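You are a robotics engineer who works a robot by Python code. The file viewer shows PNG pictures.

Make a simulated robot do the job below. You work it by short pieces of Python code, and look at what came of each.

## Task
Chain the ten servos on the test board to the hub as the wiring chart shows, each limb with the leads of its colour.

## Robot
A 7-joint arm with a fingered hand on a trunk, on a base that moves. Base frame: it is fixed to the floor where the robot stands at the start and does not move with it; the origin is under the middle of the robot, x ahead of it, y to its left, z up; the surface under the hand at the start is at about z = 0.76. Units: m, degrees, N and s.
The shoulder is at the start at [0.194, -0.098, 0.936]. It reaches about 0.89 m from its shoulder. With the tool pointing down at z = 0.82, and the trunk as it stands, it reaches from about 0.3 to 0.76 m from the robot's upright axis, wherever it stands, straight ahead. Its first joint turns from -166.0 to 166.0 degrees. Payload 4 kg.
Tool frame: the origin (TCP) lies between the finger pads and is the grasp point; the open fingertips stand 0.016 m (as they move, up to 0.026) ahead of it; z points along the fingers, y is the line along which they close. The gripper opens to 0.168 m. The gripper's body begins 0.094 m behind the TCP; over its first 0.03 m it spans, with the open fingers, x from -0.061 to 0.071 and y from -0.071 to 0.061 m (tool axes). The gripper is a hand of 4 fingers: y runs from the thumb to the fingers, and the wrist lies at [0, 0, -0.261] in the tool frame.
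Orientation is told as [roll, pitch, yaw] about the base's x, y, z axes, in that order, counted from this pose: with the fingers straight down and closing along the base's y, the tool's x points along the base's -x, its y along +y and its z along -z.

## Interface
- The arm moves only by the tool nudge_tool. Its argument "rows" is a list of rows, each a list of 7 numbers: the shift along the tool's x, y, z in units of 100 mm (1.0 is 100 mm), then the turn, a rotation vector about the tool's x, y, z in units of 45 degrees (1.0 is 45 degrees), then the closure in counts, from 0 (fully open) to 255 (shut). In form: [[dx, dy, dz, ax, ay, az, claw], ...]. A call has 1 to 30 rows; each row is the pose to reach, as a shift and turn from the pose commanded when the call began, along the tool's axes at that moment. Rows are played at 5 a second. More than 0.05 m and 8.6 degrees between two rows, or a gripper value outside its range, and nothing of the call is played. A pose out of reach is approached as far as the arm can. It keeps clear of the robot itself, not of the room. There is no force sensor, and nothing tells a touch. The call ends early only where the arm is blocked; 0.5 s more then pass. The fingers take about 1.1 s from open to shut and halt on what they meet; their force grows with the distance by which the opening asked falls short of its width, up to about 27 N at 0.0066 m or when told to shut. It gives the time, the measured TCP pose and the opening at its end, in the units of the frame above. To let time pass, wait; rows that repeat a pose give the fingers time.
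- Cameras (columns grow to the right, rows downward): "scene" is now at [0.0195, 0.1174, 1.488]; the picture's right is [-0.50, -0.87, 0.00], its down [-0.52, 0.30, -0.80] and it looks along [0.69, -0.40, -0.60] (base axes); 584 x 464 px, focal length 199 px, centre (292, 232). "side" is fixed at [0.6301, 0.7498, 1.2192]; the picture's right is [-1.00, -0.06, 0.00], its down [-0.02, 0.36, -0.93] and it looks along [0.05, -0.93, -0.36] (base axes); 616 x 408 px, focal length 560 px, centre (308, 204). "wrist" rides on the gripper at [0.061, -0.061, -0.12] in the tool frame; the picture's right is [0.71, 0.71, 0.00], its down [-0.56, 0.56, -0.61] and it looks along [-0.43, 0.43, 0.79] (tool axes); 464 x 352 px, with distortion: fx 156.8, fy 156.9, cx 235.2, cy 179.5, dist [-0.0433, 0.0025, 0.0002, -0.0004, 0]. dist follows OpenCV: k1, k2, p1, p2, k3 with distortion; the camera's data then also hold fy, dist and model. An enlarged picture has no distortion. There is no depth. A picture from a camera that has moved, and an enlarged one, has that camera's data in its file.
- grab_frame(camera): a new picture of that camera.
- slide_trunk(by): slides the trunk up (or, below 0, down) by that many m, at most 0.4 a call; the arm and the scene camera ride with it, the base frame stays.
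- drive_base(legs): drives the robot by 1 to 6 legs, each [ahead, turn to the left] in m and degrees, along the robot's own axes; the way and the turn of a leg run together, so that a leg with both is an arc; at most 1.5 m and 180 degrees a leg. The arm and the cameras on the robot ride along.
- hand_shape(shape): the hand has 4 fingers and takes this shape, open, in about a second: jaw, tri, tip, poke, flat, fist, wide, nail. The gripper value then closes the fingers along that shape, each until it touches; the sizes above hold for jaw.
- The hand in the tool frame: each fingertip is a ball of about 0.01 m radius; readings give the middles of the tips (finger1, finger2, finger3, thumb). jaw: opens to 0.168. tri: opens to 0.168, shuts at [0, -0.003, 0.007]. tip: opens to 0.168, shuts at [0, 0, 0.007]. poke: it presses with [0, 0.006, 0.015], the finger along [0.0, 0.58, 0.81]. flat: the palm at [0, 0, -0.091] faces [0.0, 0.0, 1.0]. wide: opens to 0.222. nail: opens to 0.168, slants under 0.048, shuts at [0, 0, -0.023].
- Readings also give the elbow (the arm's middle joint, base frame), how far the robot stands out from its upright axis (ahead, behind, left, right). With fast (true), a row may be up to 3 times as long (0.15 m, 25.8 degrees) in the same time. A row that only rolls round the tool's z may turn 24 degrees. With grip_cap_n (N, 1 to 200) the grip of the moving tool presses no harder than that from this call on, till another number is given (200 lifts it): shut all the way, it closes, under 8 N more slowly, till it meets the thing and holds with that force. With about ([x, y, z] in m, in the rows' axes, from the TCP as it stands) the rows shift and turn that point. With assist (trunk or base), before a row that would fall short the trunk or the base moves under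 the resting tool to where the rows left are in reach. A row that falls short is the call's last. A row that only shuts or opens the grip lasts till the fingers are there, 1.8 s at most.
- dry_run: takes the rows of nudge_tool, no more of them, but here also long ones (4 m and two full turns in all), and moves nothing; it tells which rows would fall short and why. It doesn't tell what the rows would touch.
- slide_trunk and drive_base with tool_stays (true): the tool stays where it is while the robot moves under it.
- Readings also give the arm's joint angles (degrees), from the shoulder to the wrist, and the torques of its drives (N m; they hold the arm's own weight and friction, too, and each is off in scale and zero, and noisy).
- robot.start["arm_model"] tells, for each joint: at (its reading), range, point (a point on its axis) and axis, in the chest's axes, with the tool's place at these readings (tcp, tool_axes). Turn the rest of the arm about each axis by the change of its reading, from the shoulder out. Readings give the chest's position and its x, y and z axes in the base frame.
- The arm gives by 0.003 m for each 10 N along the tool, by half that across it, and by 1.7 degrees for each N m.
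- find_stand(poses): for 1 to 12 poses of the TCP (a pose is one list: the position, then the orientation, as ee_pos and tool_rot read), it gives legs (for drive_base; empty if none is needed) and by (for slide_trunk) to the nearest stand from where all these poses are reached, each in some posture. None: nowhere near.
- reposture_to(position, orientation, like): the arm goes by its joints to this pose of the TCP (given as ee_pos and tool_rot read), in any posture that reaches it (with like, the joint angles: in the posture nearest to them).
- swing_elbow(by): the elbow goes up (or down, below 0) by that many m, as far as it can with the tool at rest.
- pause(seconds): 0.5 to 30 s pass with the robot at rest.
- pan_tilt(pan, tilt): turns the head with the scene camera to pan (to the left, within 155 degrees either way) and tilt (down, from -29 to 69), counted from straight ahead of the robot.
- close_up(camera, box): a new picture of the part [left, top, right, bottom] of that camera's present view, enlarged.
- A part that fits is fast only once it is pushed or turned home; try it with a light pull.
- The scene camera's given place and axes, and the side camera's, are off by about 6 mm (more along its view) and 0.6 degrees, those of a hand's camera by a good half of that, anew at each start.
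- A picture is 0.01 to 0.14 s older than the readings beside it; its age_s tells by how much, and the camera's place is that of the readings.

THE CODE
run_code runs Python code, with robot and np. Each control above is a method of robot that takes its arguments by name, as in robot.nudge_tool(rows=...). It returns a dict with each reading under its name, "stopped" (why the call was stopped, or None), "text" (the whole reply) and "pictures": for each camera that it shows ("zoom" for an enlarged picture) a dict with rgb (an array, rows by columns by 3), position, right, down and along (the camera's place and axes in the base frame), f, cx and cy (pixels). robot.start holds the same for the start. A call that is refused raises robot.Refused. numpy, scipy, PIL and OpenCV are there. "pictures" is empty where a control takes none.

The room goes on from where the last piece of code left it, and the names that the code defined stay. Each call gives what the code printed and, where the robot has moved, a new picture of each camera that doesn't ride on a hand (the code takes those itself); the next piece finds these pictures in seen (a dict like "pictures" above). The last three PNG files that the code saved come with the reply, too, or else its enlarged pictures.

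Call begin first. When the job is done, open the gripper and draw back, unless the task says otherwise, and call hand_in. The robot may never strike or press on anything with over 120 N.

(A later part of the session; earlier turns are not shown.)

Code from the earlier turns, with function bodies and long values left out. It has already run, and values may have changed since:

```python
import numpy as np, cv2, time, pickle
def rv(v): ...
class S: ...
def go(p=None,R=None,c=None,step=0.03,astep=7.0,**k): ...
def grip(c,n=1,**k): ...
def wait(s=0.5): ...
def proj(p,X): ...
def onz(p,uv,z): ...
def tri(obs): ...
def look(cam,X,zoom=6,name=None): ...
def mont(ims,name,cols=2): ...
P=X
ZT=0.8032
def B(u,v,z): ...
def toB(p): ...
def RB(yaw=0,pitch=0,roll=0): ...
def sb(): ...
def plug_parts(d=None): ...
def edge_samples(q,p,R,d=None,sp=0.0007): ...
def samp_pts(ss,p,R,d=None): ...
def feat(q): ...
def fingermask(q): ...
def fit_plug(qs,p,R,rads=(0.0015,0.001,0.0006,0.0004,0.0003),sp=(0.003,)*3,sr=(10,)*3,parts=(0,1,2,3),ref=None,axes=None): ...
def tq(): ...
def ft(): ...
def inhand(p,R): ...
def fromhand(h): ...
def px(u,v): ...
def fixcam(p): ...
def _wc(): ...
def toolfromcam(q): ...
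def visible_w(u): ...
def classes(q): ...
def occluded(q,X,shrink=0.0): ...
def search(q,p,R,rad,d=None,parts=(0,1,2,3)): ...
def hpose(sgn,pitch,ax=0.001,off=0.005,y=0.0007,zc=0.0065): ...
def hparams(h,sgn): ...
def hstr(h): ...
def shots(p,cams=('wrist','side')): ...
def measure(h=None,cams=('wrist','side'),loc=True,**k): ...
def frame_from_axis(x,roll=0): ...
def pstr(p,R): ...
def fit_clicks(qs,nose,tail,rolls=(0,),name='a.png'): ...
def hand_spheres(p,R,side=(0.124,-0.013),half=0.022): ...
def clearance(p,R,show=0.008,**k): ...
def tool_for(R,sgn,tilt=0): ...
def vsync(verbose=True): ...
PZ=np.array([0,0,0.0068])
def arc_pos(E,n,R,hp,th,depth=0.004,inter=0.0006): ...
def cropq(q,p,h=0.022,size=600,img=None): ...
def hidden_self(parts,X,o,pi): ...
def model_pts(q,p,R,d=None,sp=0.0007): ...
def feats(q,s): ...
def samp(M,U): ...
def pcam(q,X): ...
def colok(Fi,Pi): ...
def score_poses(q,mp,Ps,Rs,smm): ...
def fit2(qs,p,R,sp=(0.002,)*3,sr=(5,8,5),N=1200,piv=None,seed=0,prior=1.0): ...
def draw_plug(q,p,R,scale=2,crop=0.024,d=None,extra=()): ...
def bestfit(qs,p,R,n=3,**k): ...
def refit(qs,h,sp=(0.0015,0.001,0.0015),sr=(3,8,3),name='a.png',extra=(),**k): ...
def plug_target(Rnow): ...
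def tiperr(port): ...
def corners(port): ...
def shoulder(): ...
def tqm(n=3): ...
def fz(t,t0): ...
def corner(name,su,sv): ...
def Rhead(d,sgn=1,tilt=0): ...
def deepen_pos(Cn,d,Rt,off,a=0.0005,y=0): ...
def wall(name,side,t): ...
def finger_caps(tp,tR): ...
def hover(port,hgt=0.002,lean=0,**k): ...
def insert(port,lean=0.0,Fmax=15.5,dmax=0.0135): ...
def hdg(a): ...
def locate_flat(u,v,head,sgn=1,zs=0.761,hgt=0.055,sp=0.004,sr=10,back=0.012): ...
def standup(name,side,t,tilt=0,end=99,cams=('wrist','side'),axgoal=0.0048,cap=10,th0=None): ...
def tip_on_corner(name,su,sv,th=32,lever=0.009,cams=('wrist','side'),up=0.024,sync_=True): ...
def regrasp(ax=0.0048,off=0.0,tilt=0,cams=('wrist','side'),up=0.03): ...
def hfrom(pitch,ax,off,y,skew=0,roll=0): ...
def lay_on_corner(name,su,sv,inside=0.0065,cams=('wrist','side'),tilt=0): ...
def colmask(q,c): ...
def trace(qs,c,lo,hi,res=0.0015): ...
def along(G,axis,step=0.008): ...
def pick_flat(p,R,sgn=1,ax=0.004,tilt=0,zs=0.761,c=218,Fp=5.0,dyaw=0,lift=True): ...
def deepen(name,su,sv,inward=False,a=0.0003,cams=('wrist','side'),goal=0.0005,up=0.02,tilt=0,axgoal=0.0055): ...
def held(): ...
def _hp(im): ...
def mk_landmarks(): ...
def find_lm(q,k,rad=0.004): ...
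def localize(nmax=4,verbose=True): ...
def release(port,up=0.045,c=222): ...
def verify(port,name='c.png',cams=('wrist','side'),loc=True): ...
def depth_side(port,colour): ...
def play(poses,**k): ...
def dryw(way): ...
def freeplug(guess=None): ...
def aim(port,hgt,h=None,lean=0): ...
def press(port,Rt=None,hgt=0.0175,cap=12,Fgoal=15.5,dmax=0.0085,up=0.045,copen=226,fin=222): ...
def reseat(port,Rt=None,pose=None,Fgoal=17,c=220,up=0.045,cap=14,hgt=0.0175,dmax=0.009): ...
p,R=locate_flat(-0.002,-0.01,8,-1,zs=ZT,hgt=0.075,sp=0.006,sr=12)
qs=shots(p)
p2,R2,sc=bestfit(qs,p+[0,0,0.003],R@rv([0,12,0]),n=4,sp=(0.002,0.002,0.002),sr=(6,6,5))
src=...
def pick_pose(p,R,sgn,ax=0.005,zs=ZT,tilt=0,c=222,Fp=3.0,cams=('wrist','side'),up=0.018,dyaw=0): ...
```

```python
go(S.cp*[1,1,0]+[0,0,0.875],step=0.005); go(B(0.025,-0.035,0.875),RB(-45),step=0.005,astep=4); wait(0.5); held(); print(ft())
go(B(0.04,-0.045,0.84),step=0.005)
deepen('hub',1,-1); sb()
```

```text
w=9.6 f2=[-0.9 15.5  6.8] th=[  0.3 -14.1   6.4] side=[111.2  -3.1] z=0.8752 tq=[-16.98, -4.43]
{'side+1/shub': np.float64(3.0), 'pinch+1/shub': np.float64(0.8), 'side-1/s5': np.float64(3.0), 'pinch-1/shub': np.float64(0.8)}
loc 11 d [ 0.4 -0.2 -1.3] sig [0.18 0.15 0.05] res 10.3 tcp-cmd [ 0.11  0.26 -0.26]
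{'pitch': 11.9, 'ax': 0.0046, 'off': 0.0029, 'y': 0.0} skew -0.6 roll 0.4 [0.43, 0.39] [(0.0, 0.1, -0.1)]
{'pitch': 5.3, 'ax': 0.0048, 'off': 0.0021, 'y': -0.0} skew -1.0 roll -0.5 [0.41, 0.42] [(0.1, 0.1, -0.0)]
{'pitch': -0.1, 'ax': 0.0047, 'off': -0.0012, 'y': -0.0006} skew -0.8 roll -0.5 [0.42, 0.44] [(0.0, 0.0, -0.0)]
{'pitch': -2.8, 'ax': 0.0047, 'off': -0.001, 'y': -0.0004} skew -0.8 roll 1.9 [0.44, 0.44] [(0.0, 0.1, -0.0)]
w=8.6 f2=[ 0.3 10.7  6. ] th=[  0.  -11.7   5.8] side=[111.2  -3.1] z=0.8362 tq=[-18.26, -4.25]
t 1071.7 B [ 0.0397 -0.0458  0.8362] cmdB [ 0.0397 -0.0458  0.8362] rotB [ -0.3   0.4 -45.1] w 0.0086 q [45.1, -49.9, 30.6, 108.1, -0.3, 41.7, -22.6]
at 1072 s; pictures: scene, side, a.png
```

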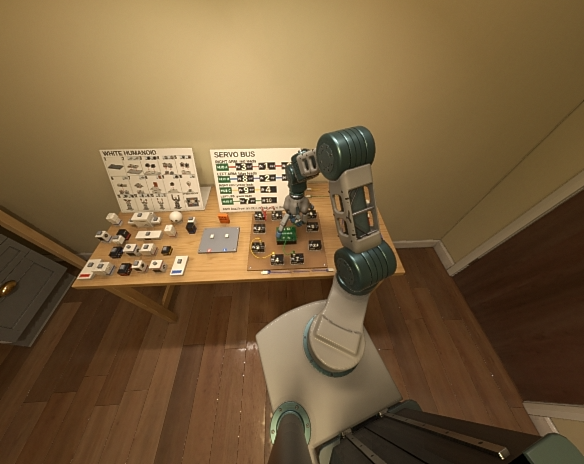

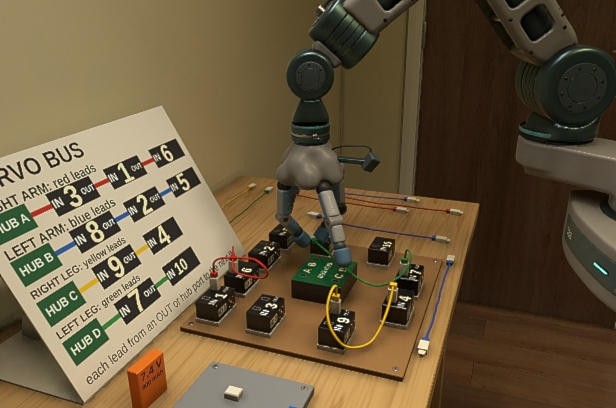

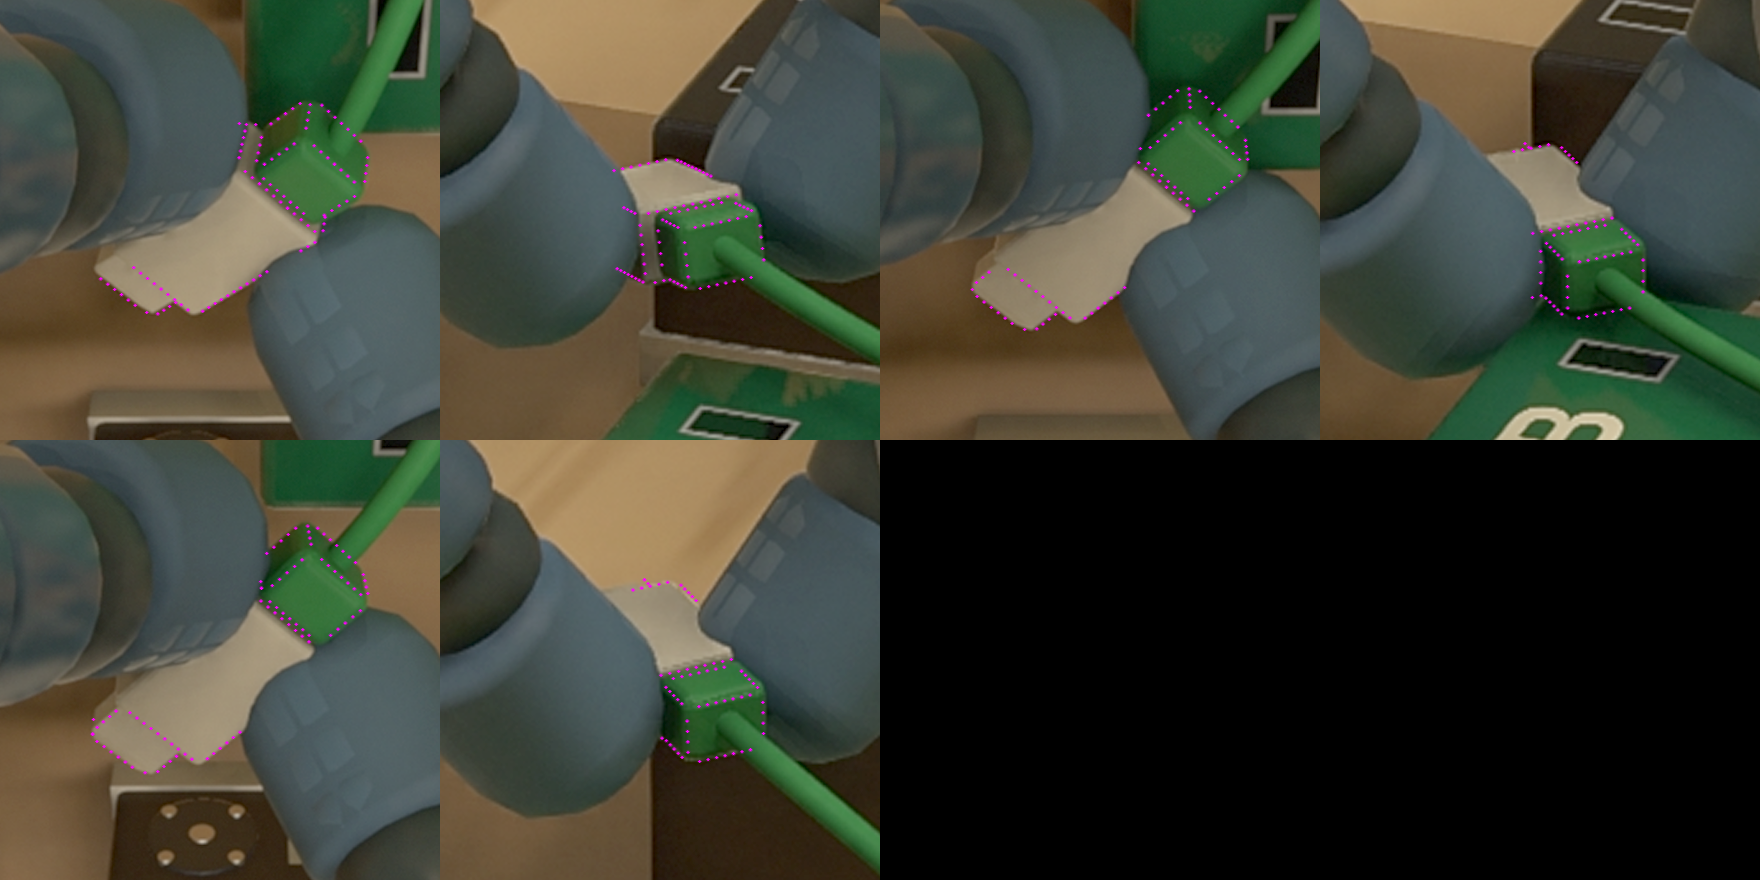

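```python
src='''
def tip_on_corner(name,su,sv,th=30,lever=0.0095,cams=('wrist','side'),up=0.024,sync_=False,head=None,tilt=0):
    Cn,d=corner(name,su,sv); d=d if head is None else hdg(head); Rt=Rhead(d,S.sgn,tilt); hp=hparams(S.h,S.sgn); w=0.0037+hp['off']
    def pos(t): t=np.radians(t); return Cn+d*lever+np.array([0,0,(w-lever*np.sin(t))/np.cos(t)])-Rt@np.array([0,hp['y'],0.0065])
    c=clearance(pos(th),Rt,side=(0.112,-0.003),half=0.012,show=0.004); print({k:float(v) for k,v in c.items()}); assert all(v>-2 for v in c.values())
    if sync_:
        go(np.r_[pos(0)[:2],max(S.cp[2],0.828)],Rt,step=0.006,astep=4); go(pos(hp['pitch'])+[0,0,0.005],step=0.004); wait(0.5); vsync(False)
    else: go(np.r_[pos(0)[:2],max(S.cp[2],pos(0)[2]+0.003)],Rt,step=0.003,astep=4); go(pos(0)+[0,0,0.003],step=0.004)
    go(pos(th)-[0,0,0.0008],step=0.0012); wait(0.5); go(S.cp+[0,0,up],step=0.003); wait(0.5); held(); vsync(False)
    return measure(hpose(S.sgn,th-8-tilt,hp['ax']+0.0005,hp['off']-0.0002,hp['y']),loc=False,cams=cams,sr=(4,12,3),sp=(0.002,0.001,0.002))
'''
open('lib32.py','w').write(src); exec(src)
h=tip_on_corner('hub',1,-1,th=28,head=-21); print(ft())
```

```text
{'pinch+1/shub': 2.9}
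{'pitch': 17.3, 'ax': 0.005, 'off': -0.0012, 'y': -0.0005} skew -1.5 roll -0.9 [0.45, 0.41] [(0.0, 0.0, -0.0), (0.0, 0.1, -0.0)]
w=7.5 f2=[ 0.3 10.7  6. ] th=[  0.  -11.7   5.8] side=[111.2  -3.1] z=0.8316 tq=[-18.71, -4.31]
at 1080 s; pictures: scene, side, a.png
```

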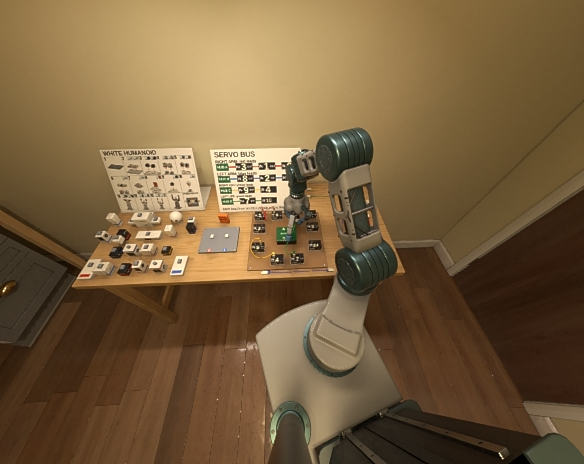

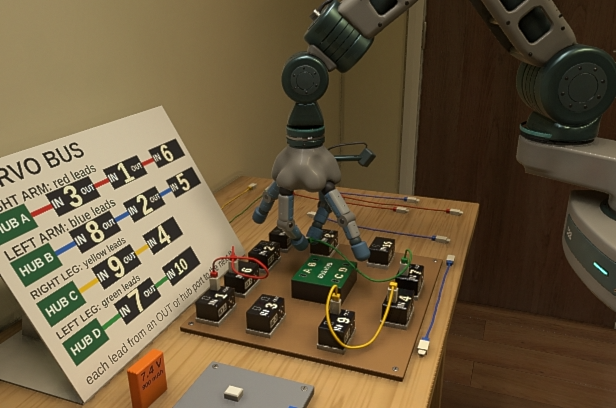

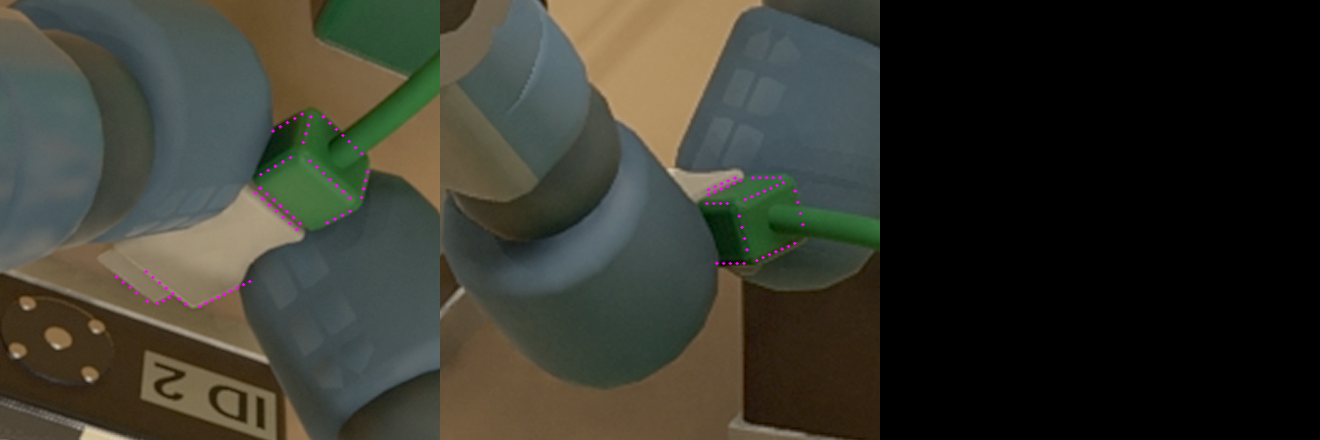

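```python
go(S.cp+[0,0,0.012],step=0.004); go(B(0.037,-0.068,0.845),RB(-90),step=0.005,astep=4); wait(0.5); held()
standup('8','L',0.037,0,end=98); sb()
```

```text
{'side+1/shub': np.float64(0.6)}
loc 9 d [ 0.2  0.4 -0.8] sig [0.15 0.14 0.05] res 13.3 tcp-cmd [ 0.53 -0.31 -0.91]
{'pitch': 18.6, 'ax': 0.0045, 'off': -0.0016, 'y': -0.0007} skew -0.3 roll -0.1 [0.43, 0.38] [(0.4, 1.2, -0.7)]
{'pitch': 45.2, 'ax': 0.0036, 'off': -0.0008, 'y': -0.0004} skew 1.4 roll -0.4 [0.38, 0.42] [(0.0, 0.1, -0.3)]
{'pitch': 86.9, 'ax': 0.0029, 'off': 0.001, 'y': -0.0004} skew 1.9 roll -0.4 [0.39, 0.39] [(0.0, 0.1, -0.2), (0.0, 0.1, -0.2), (0.0, 0.0, -0.2)]
w=7.0 f2=[0.1 9.9 5.3] th=[  0.1 -10.7   4.8] side=[97.1  4.8] z=0.8396 tq=[-16.93, -4.11]
t 1099.0 B [ 0.037  -0.0928  0.8396] cmdB [ 0.037  -0.0928  0.8396] rotB [ -0.3   0.2 -89.9] w 0.007 q [43.9, -41.5, 26.7, 113.9, -0.3, 39.6, 14.8]
at 1099 s; pictures: scene, side, a.png
```

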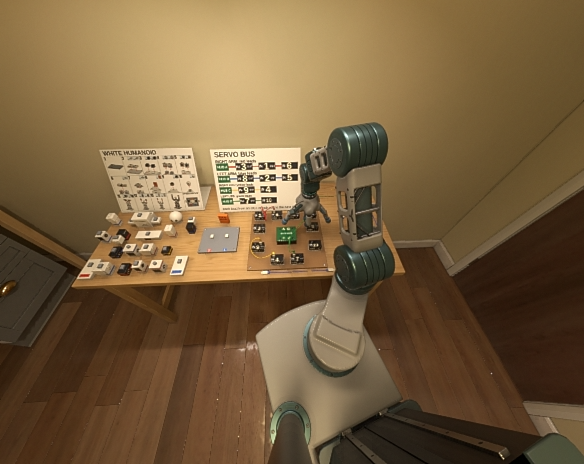

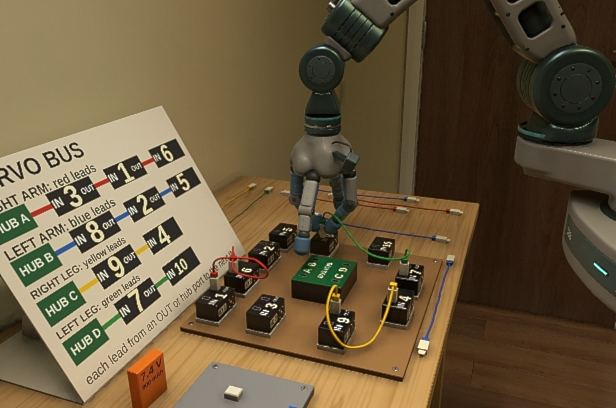

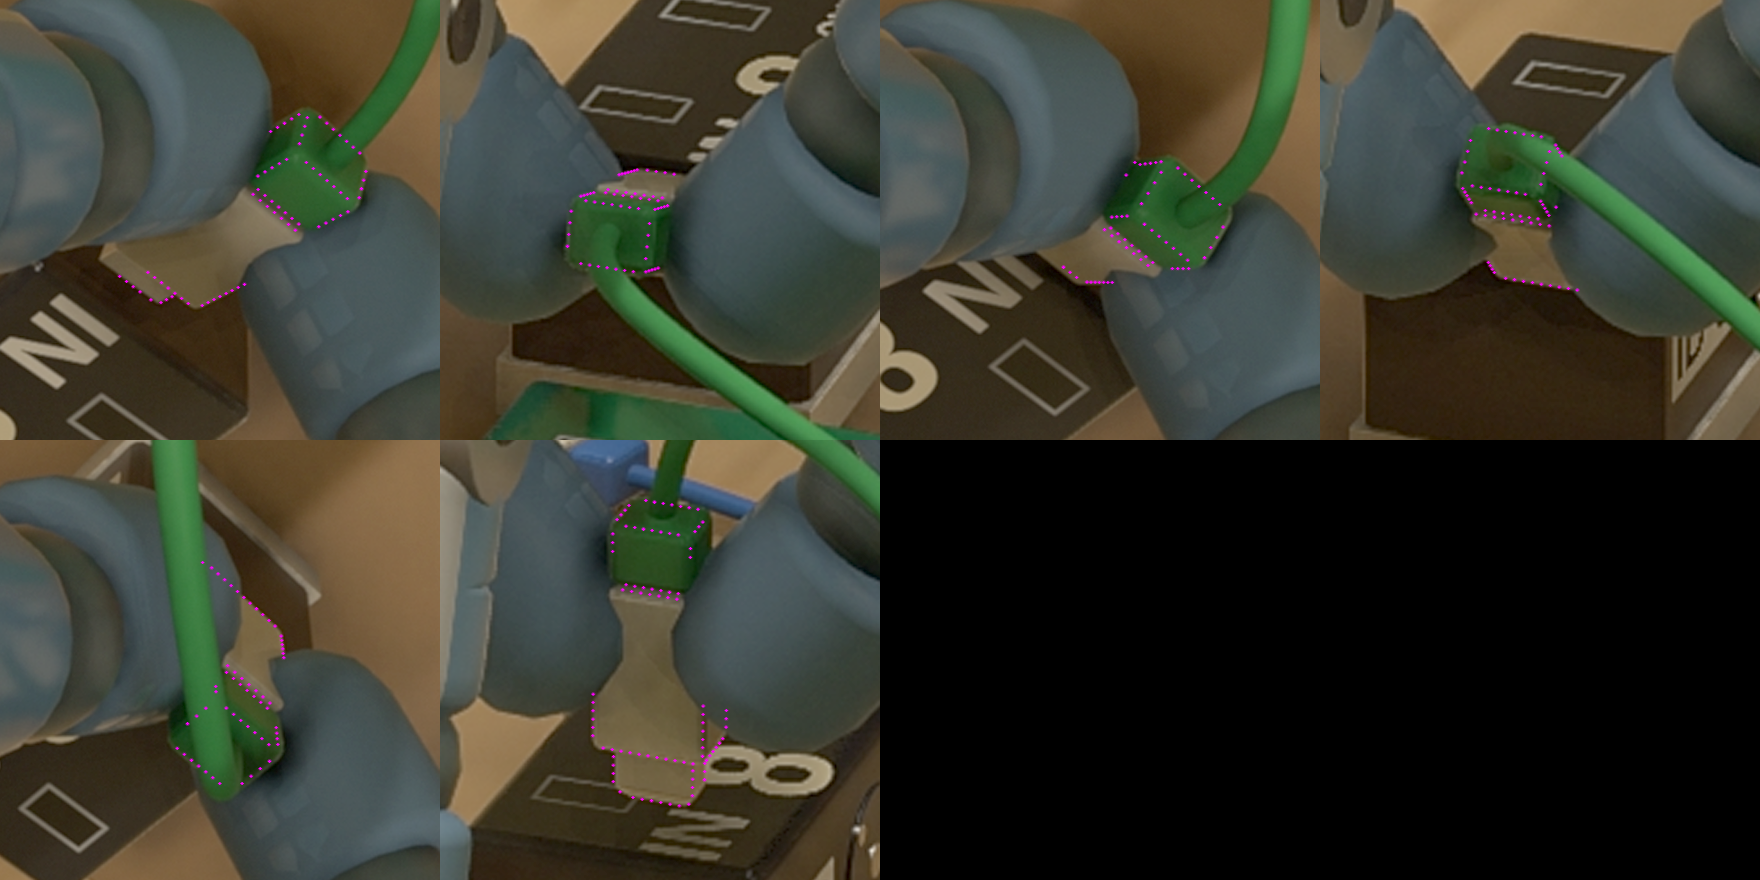

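```python
go(B(-0.026,-0.028,0.845),step=0.006); 
e,a=hover('D',sr=(1.5,4,1.5),sp=(0.001,0.0007,0.001)); sb()
mont(S.ims+[look('side',B(-0.06,0.0,0.83),4)],'a.png',3)
```

```text
rot [ -1.9   3.1 -89.7] {'pinch+1/shub': np.float64(2.0), 'pinch-1/shub': np.float64(2.8)}
loc 11 d [0.2 0.4 1. ] sig [0.21 0.19 0.09] res 12.3 tcp-cmd [ 0.22 -0.   -0.65]
{'pitch': 88.0, 'ax': 0.0025, 'off': 0.0012, 'y': -0.0003} skew 0.1 roll -0.9 [0.42, 0.3] [(0.0, 0.0, -0.0), (0.0, 0.1, -0.0)]
  D: tip du -0.31 dv 0.45 dz 1.72 mm; tilt about u 0.9 v 2.0 yaw -0.5
t 1104.7 B [-0.0251 -0.0295  0.8309] cmdB [-0.0251 -0.0295  0.8309] rotB [ -2.1   3.  -89.7] w 0.0069 q [42.1, -49.3, 22.7, 123.6, -4.2, 34.4, 26.6]
at 1105 s; pictures: scene, side, a.png
```

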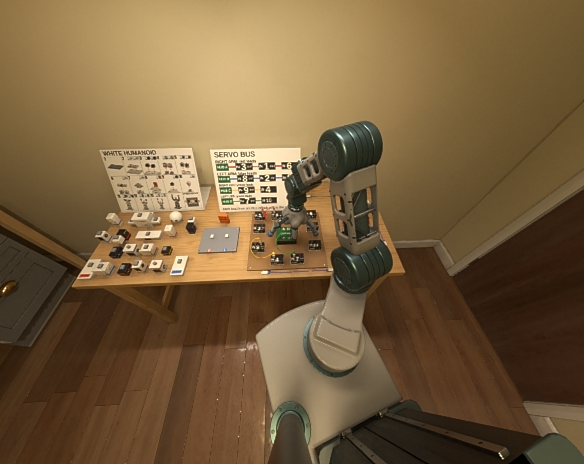

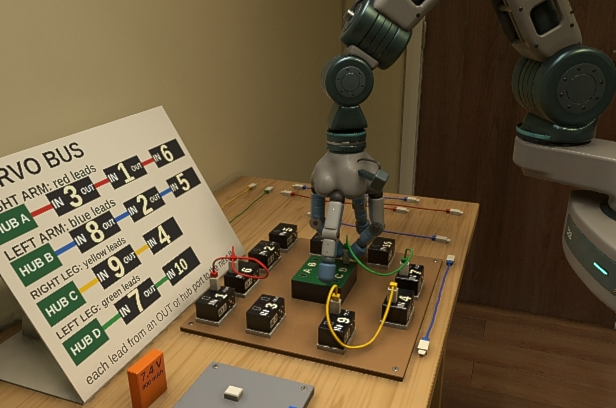

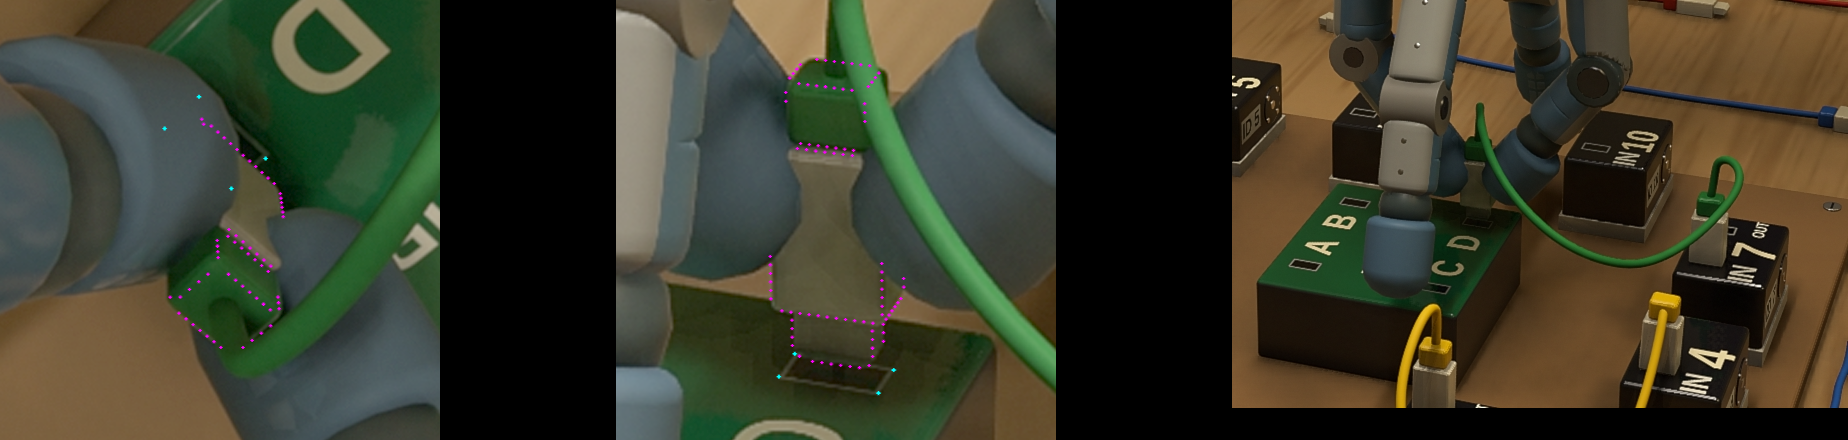

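```python
src='''
def place(port,lean=0.0,Fstop=7.5,dmax=0.008,cams=('wrist','side')):
    h=S.h; pt,Rt=aim(port,0,lean=lean); Rp=Rt@h[1]; piv=pt+Rt@np.array([0,0,0.0065]); tip=P[port]
    Rv=plug_target(Rp)@Rp.T; lat=(tip+Rv@(piv-tip))-piv; lat[2]=0
    go(pt+[0,0,0.0015],Rt,step=0.001,astep=2); t0=tqm(2); log=[]
    for d in (0.002,0.004,0.005,0.006,0.007,0.008,0.009):
        if d>dmax+1e-6: break
        go(pt+lat*min(1,max(0,(d-0.002)/0.004))-[0,0,d],step=0.001); F=fz(tqm(1),t0); log.append((int(round(d*1e3)),F,round(float(pt[2]-S.p[2])*1e3,1)))
        if F>Fstop and d>=0.005: break
    print('push',log); S.ins=(pt,lat,t0,d)
    hh=(h[0]-h[1][:,0]*0.001,h[1]); localize(verbose=False)
    measure(hh,loc=False,cams=cams,extra=corners(port),sp=(0.0015,0.0007,0.001),sr=(2,4,2)); e,a=tiperr(port); S.I0=S.ims
    return bool(e[2]<-2.6 and abs(e[0])<1.5 and abs(e[1])<1.5)
def press(port,Rt=None,hgt=0.018,cap=14,Fgoal=17,dmax=0.010,up=0.045,copen=226,fin=222,cams=('wrist','side')):
    """the plug stands loosely in its port between the fingers: grip it anew and push it home"""
    Rt=S.cR if Rt is None else Rt; go(S.cp+[0,0,0.0012],step=0.001); grip(copen); wait(0.5); vsync(False)
    g=P[port]+[0,0,hgt]-Rt@np.array([0,0,0.0065]); go(g,Rt,step=0.002,astep=2); wait(0.5)
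    grip(255,grip_cap_n=cap); t0=tqm(2); print(ft()); z0=S.p[2]; log=[]
    for d in np.arange(0.002,dmax+1e-6,0.001):
        go(g-[0,0,d],step=0.001); F=fz(tqm(1),t0); log.append((F,round(float(z0-S.p[2])*1e3,1)))
        if F>Fgoal: break
    print('press',log); go(S.cp+[0,0,0.003],step=0.001); wait(0.5); grip(fin); wait(0.5); S.used.add(port)
    go(S.cp+[0,0,up],step=0.005); wait(0.5); return verify(port,cams=cams)
'''
open('lib33.py','w').write(src); exec(src)
if place('D'): print(press('D',RB(-90)))
sb()
```

```text
push [(2, 1.0, 0.5), (4, 6.0, 2.0), (5, 7.2, 2.5), (6, 7.6, 2.8)]
{'pitch': 94.1, 'ax': 0.0015, 'off': 0.0015, 'y': -0.0007} skew 0.9 roll -1.5 [0.4, 0.3] [(0.0, 0.1, -0.0), (0.0, 0.1, -0.0)]
  D: tip du -0.69 dv 1.84 dz -2.29 mm; tilt about u 6.2 v -0.4 yaw -0.7
t 1110.8 B [-0.0261 -0.03    0.8257] cmdB [-0.0257 -0.0295  0.8232] rotB [ -0.4   2.1 -89.1] w 0.007 q [41.8, -50.4, 22.6, 125.3, -2.4, 31.6, 26.4]
at 1111 s; pictures: scene, side, a.png
```

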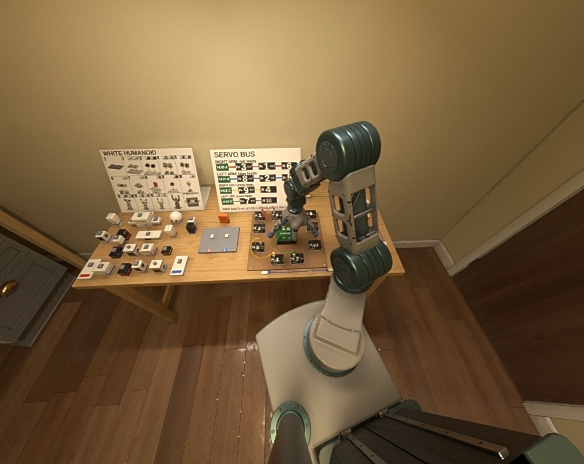

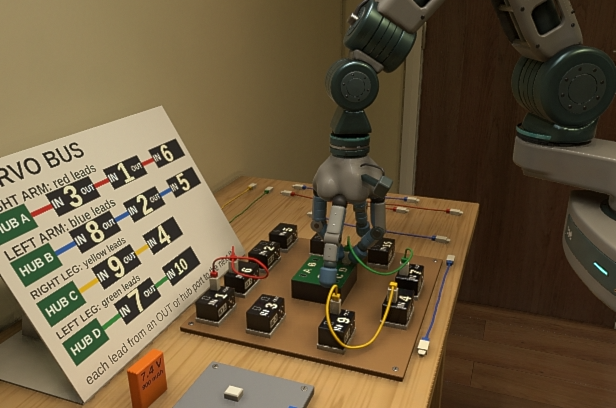

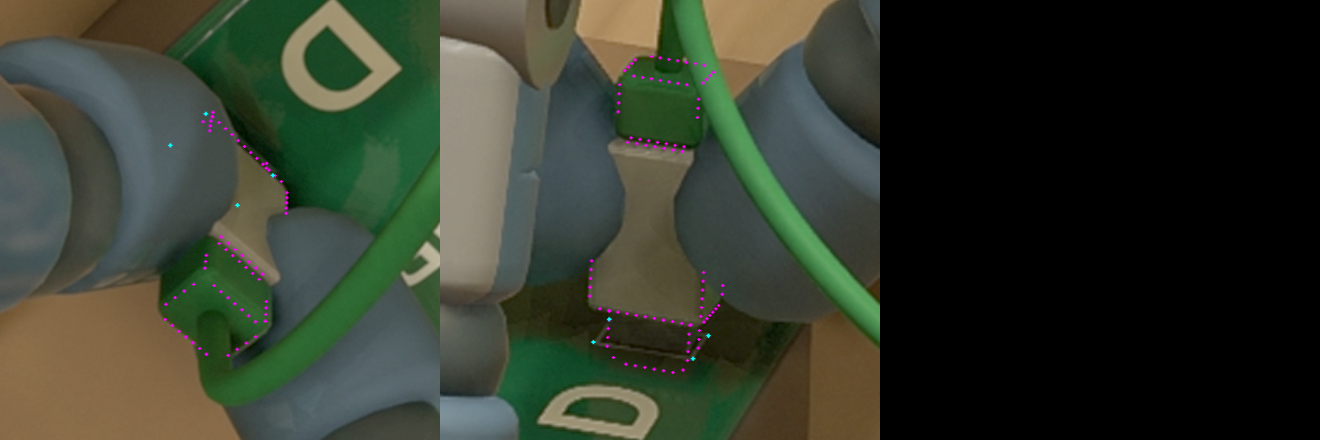

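```python
def enh(im,g=0.5): return (255*(im/255.)**g).astype(np.uint8)
q0=look('side',P['D']+[0,0,0.004],6); 
def crop(q,X,half=0.012,n=480,g=0.5):
    c=proj(q,X); pxm=q['f']/((X-q['position'])@q['along']); h=half*pxm; s=n/2/h
    M=np.array([[s,0,-(c[0]-h)*s],[0,s,-(c[1]-h)*s]]); return enh(cv2.warpAffine(q['rgb'],M,(n,n),flags=cv2.INTER_CUBIC),g)
go(S.cp+[0,0,0.008],step=0.001); wait(0.5); vsync(); measure(loc=False,extra=corners('D'),sr=(2,5,2),sp=(0.001,0.0007,0.001)); tiperr('D')
mont([crop(q0,P['D']+[0,0,0.003]),crop(S.qs[1],P['D']+[0,0,0.003]),crop(S.qs[0],P['D']+[0,0,0.003])]+S.ims,'a.png',3)
```

```text
loc 10 d [0.2 0.4 0. ] sig [0.21 0.19 0.09] res 12.6 tcp-cmd [ 0.55 -0.43  0.45]
{'pitch': 89.5, 'ax': 0.0027, 'off': 0.0013, 'y': -0.0005} skew -0.3 roll -2.9 [0.41, 0.29] [(0.0, 0.2, -0.0), (0.0, 0.1, -0.0)]
  D: tip du 0.09 dv 0.28 dz 2.37 mm; tilt about u 1.6 v 0.8 yaw -2.1
at 1114 s; pictures: scene, side, a.png
```

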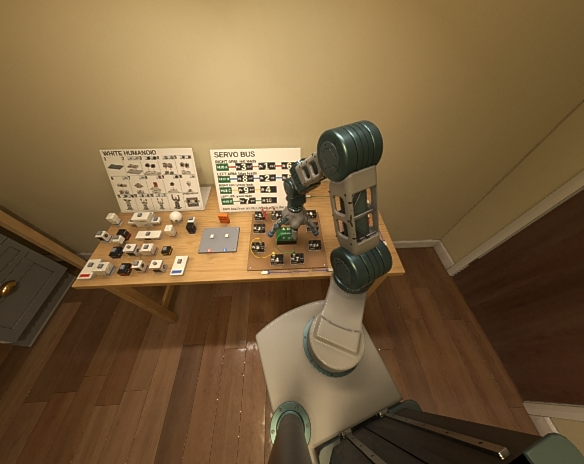

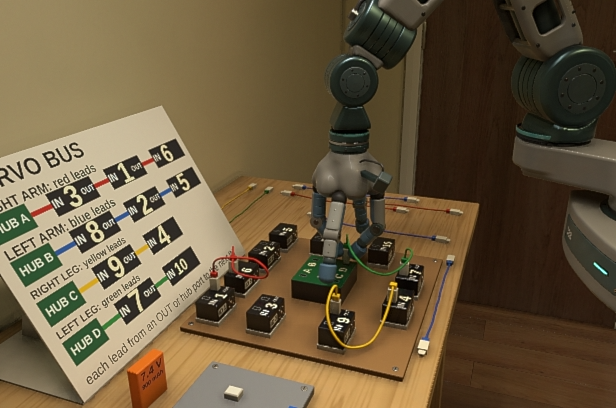

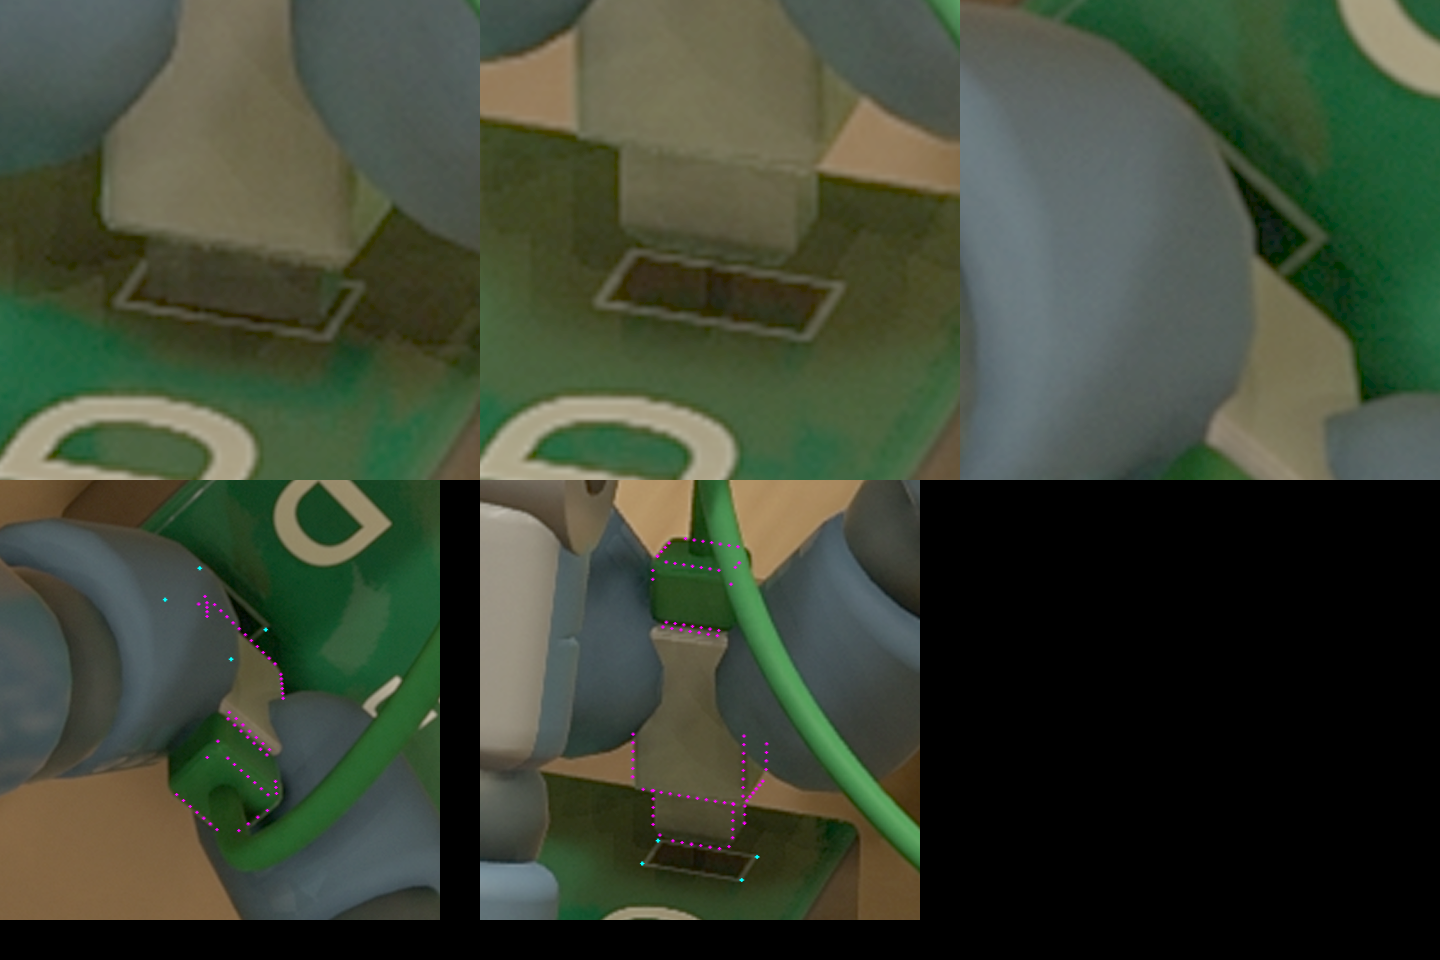

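```python
ok=insert('D'); print(ok,ft()); mont(S.ims+[crop(S.qs[1],P['D']+[0,0,0.003])],'a.png',3)
```

```text
push [(2, 3.0, 0.3), (4, 5.1, 2.6), (6, 8.2, 3.8), (8, 2.8, 7.5), (9, 5.9, 8.2), (10, 5.3, 8.1)]
{'pitch': 91.3, 'ax': 0.0014, 'off': 0.0013, 'y': -0.0013} skew 2.7 roll -1.3 [0.4, 0.28] [(0.0, 0.1, -0.0), (0.0, 0.1, -0.0)]
  D: tip du -0.42 dv 1.44 dz -6.41 mm; tilt about u 2.0 v -2.5 yaw 1.4
False w=8.5 f2=[-0.2 10.7  4.3] th=[ -0.7 -11.    5. ] side=[97.1  4.8] z=0.8216 tq=[-13.2, -2.36]
at 1123 s; pictures: scene, side, a.png
```

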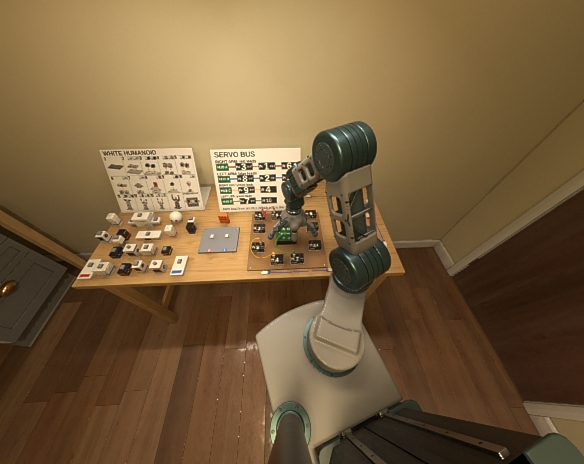

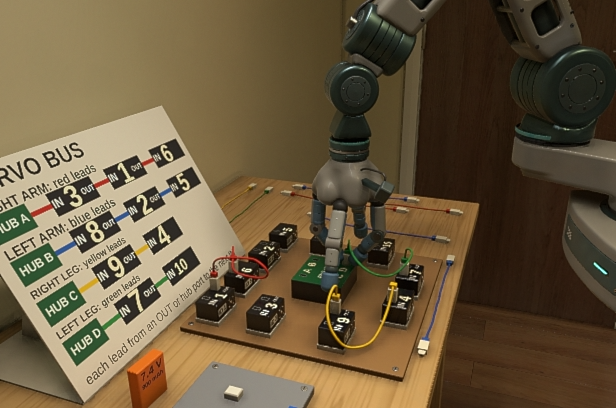

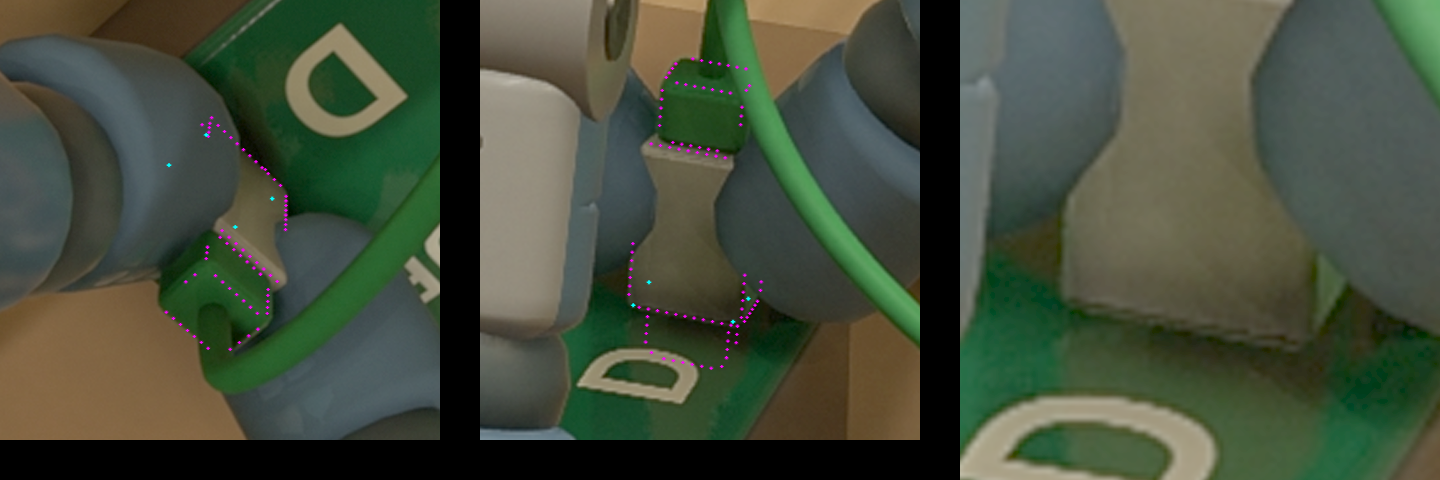

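```python
print(press('D',RB(-90))); sb()
```

```text
w=9.9 f2=[ 0.2 13.   6.3] th=[  0.4 -13.3   5.2] side=[118.8  -8.7] z=0.8273 tq=[-15.4, -3.9]
press [(4.7, 1.2), (5.3, 1.3), (8.5, 1.6), (11.4, 2.7), (14.3, 3.1), (15.7, 3.1), (17.4, 3.1)]
verify [0.33, 0.35]  D: tip du -0.09 dv 0.80 dz -7.13 mm; tilt about u 1.2 v -0.4 yaw 0.0
True
t 1141.4 B [-0.0255 -0.0285  0.8669] cmdB [-0.026  -0.0281  0.8677] rotB [ -0.1  -0.1 -90.1] w 0.0217 q [39.6, -50.1, 15.4, 124.7, 0.0, 40.0, 27.9]
at 1141 s; pictures: scene, side, c.png
```

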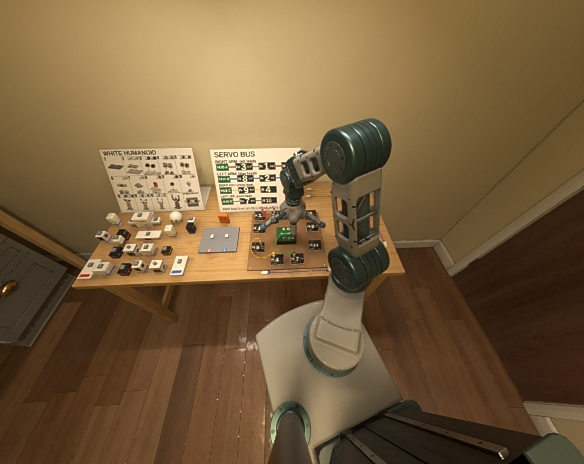

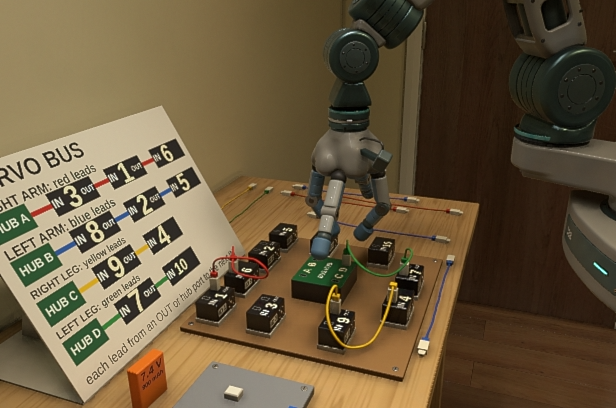

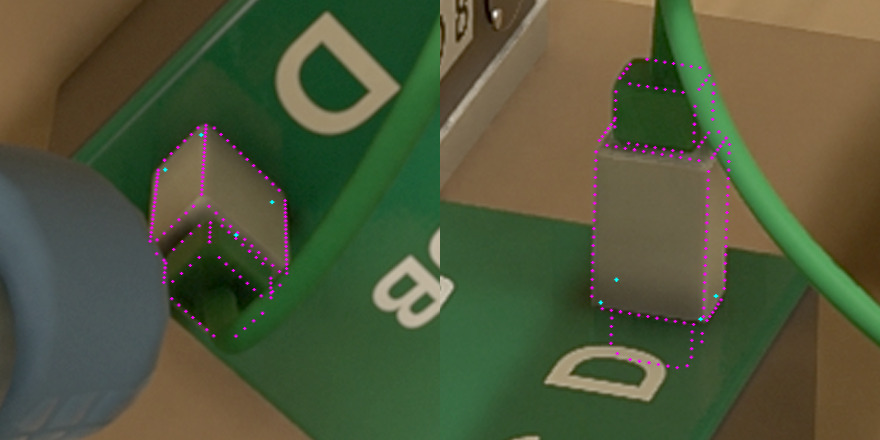

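```python
go(S.cp+[0,0,0.06],step=0.01); go(B(-0.04,-0.2,0.93),RB(-40),step=0.025); go(B(-0.039,-0.385,0.90),RB(0),step=0.025)
S.colour='red'
p,R=locate_flat(-0.039,-0.385,180,1); sb()
a=look('scene',B(0.09,0.2,0.80),6); b=look('side',B(0.1,0.28,0.80),3); c=look('side',B(0.06,0.09,0.82),5)
mont([a,b,c,S.q,draw_plug(S.q,p,R)],'a.png',3); S.bat=(a,b)
```

```text
found B [-0.0413 -0.3847  0.765 ] heading 176.2 down 0.1 roll 0.3 wide [-0.066 -0.998  0.005] [0.41] [(0.1, 0.3, -0.0), (0.1, 0.4, -0.1)]
t 1150.2 B [-0.0306 -0.377   0.8149] cmdB [-0.0306 -0.3766  0.816 ] rotB [0.  0.2 0.1] w 0.0277 q [78.9, -43.0, 31.9, 111.5, 0.2, 36.8, -108.8]
at 1150 s; pictures: scene, side, a.png
```

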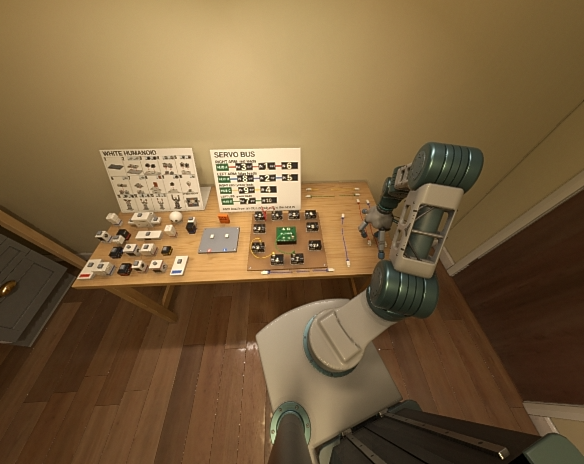

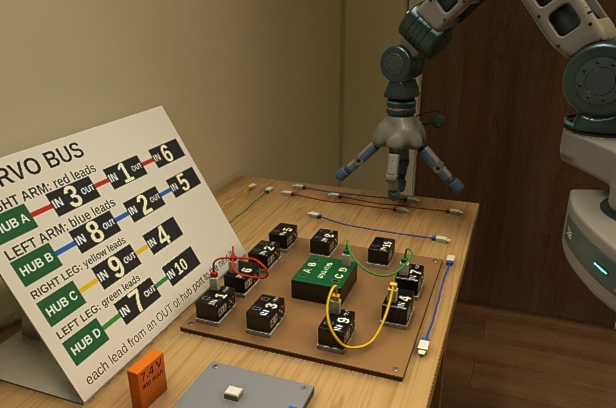

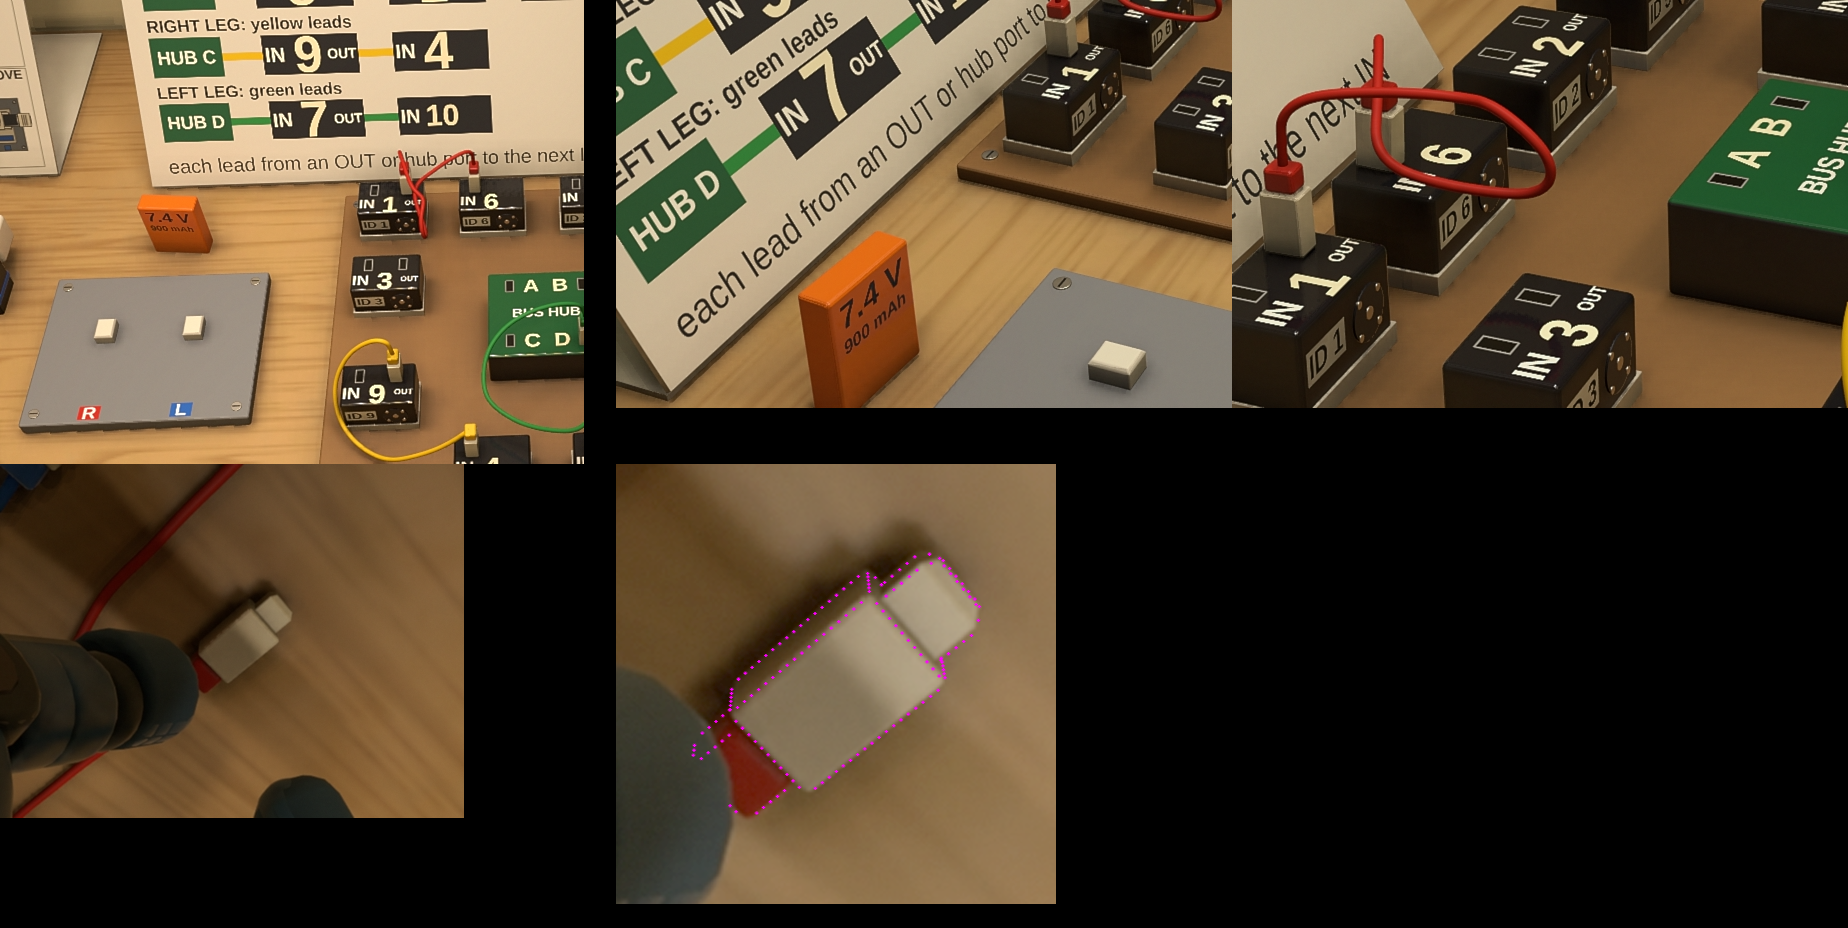

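```python
a,b=S.bat
for ua,ub in [((197,207),(289,237)),((195,196),(262,231)),((138,209),(213,303)),((140,196),(183,292))]:
    X,e=tri([(a,ua),(b,ub)]); print(toB(X),np.round(e,4))
print([toB(onz(S.q,uv,0.763)) for uv in [(82,168),(100,135),(150,88)]])
ok=pick_flat(p,R,1,ax=0.004,c=222); print(ok); sb()
```

```text
[0.1093 0.2783 0.8138] [0.0006 0.0006]
[0.1198 0.281  0.8157] [0.0004 0.0004]
[0.1097 0.3252 0.815 ] [0.0006 0.0006]
[0.1227 0.3255 0.8166] [0.0008 0.0008]
[array([-0.0111, -0.4179,  0.763 ]), array([-0.0223, -0.4201,  0.763 ]), array([-0.0417, -0.4185,  0.763 ])]
{}
seen B [-0.0423 -0.3827  0.765 ] heading 176.7 down -0.1 roll 0.8 wide [-0.057 -0.998  0.013] [0.44] [(0.0, 0.1, -0.0)]
down -0.0018 6.4 w=20.9 f2=[-0.3 20.1  5.8] th=[  0.  -20.6   7.2] side=[124.  -13.5] z=0.7773 tq=[-16.5, -3.03]
w=10.3 f2=[-0.1 15.   5.3] th=[  0.  -12.5   5.6] side=[116.6  -5.3] z=0.7770 tq=[-16.51, -2.91]
w=8.7 f2=[ 0.4 14.3  7.1] th=[ -0.4 -12.9   6.9] side=[112.6  -3. ] z=0.7930 tq=[-18.24, -3.58]
{'pitch': -0.7, 'ax': 0.0032, 'off': 0.0061, 'y': 0.0007} skew 0.6 roll 1.7 [0.41] [(0.0, 0.0, -0.0)]
True
t 1160.1 B [-0.0395 -0.3833  0.7937] cmdB [-0.0383 -0.3828  0.7937] rotB [-0.7  0.2 -3.4] w 0.0087 q [81.1, -45.2, 35.2, 111.8, 0.9, 33.1, -105.7]
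at 1160 s; pictures: scene, side, a.png
```

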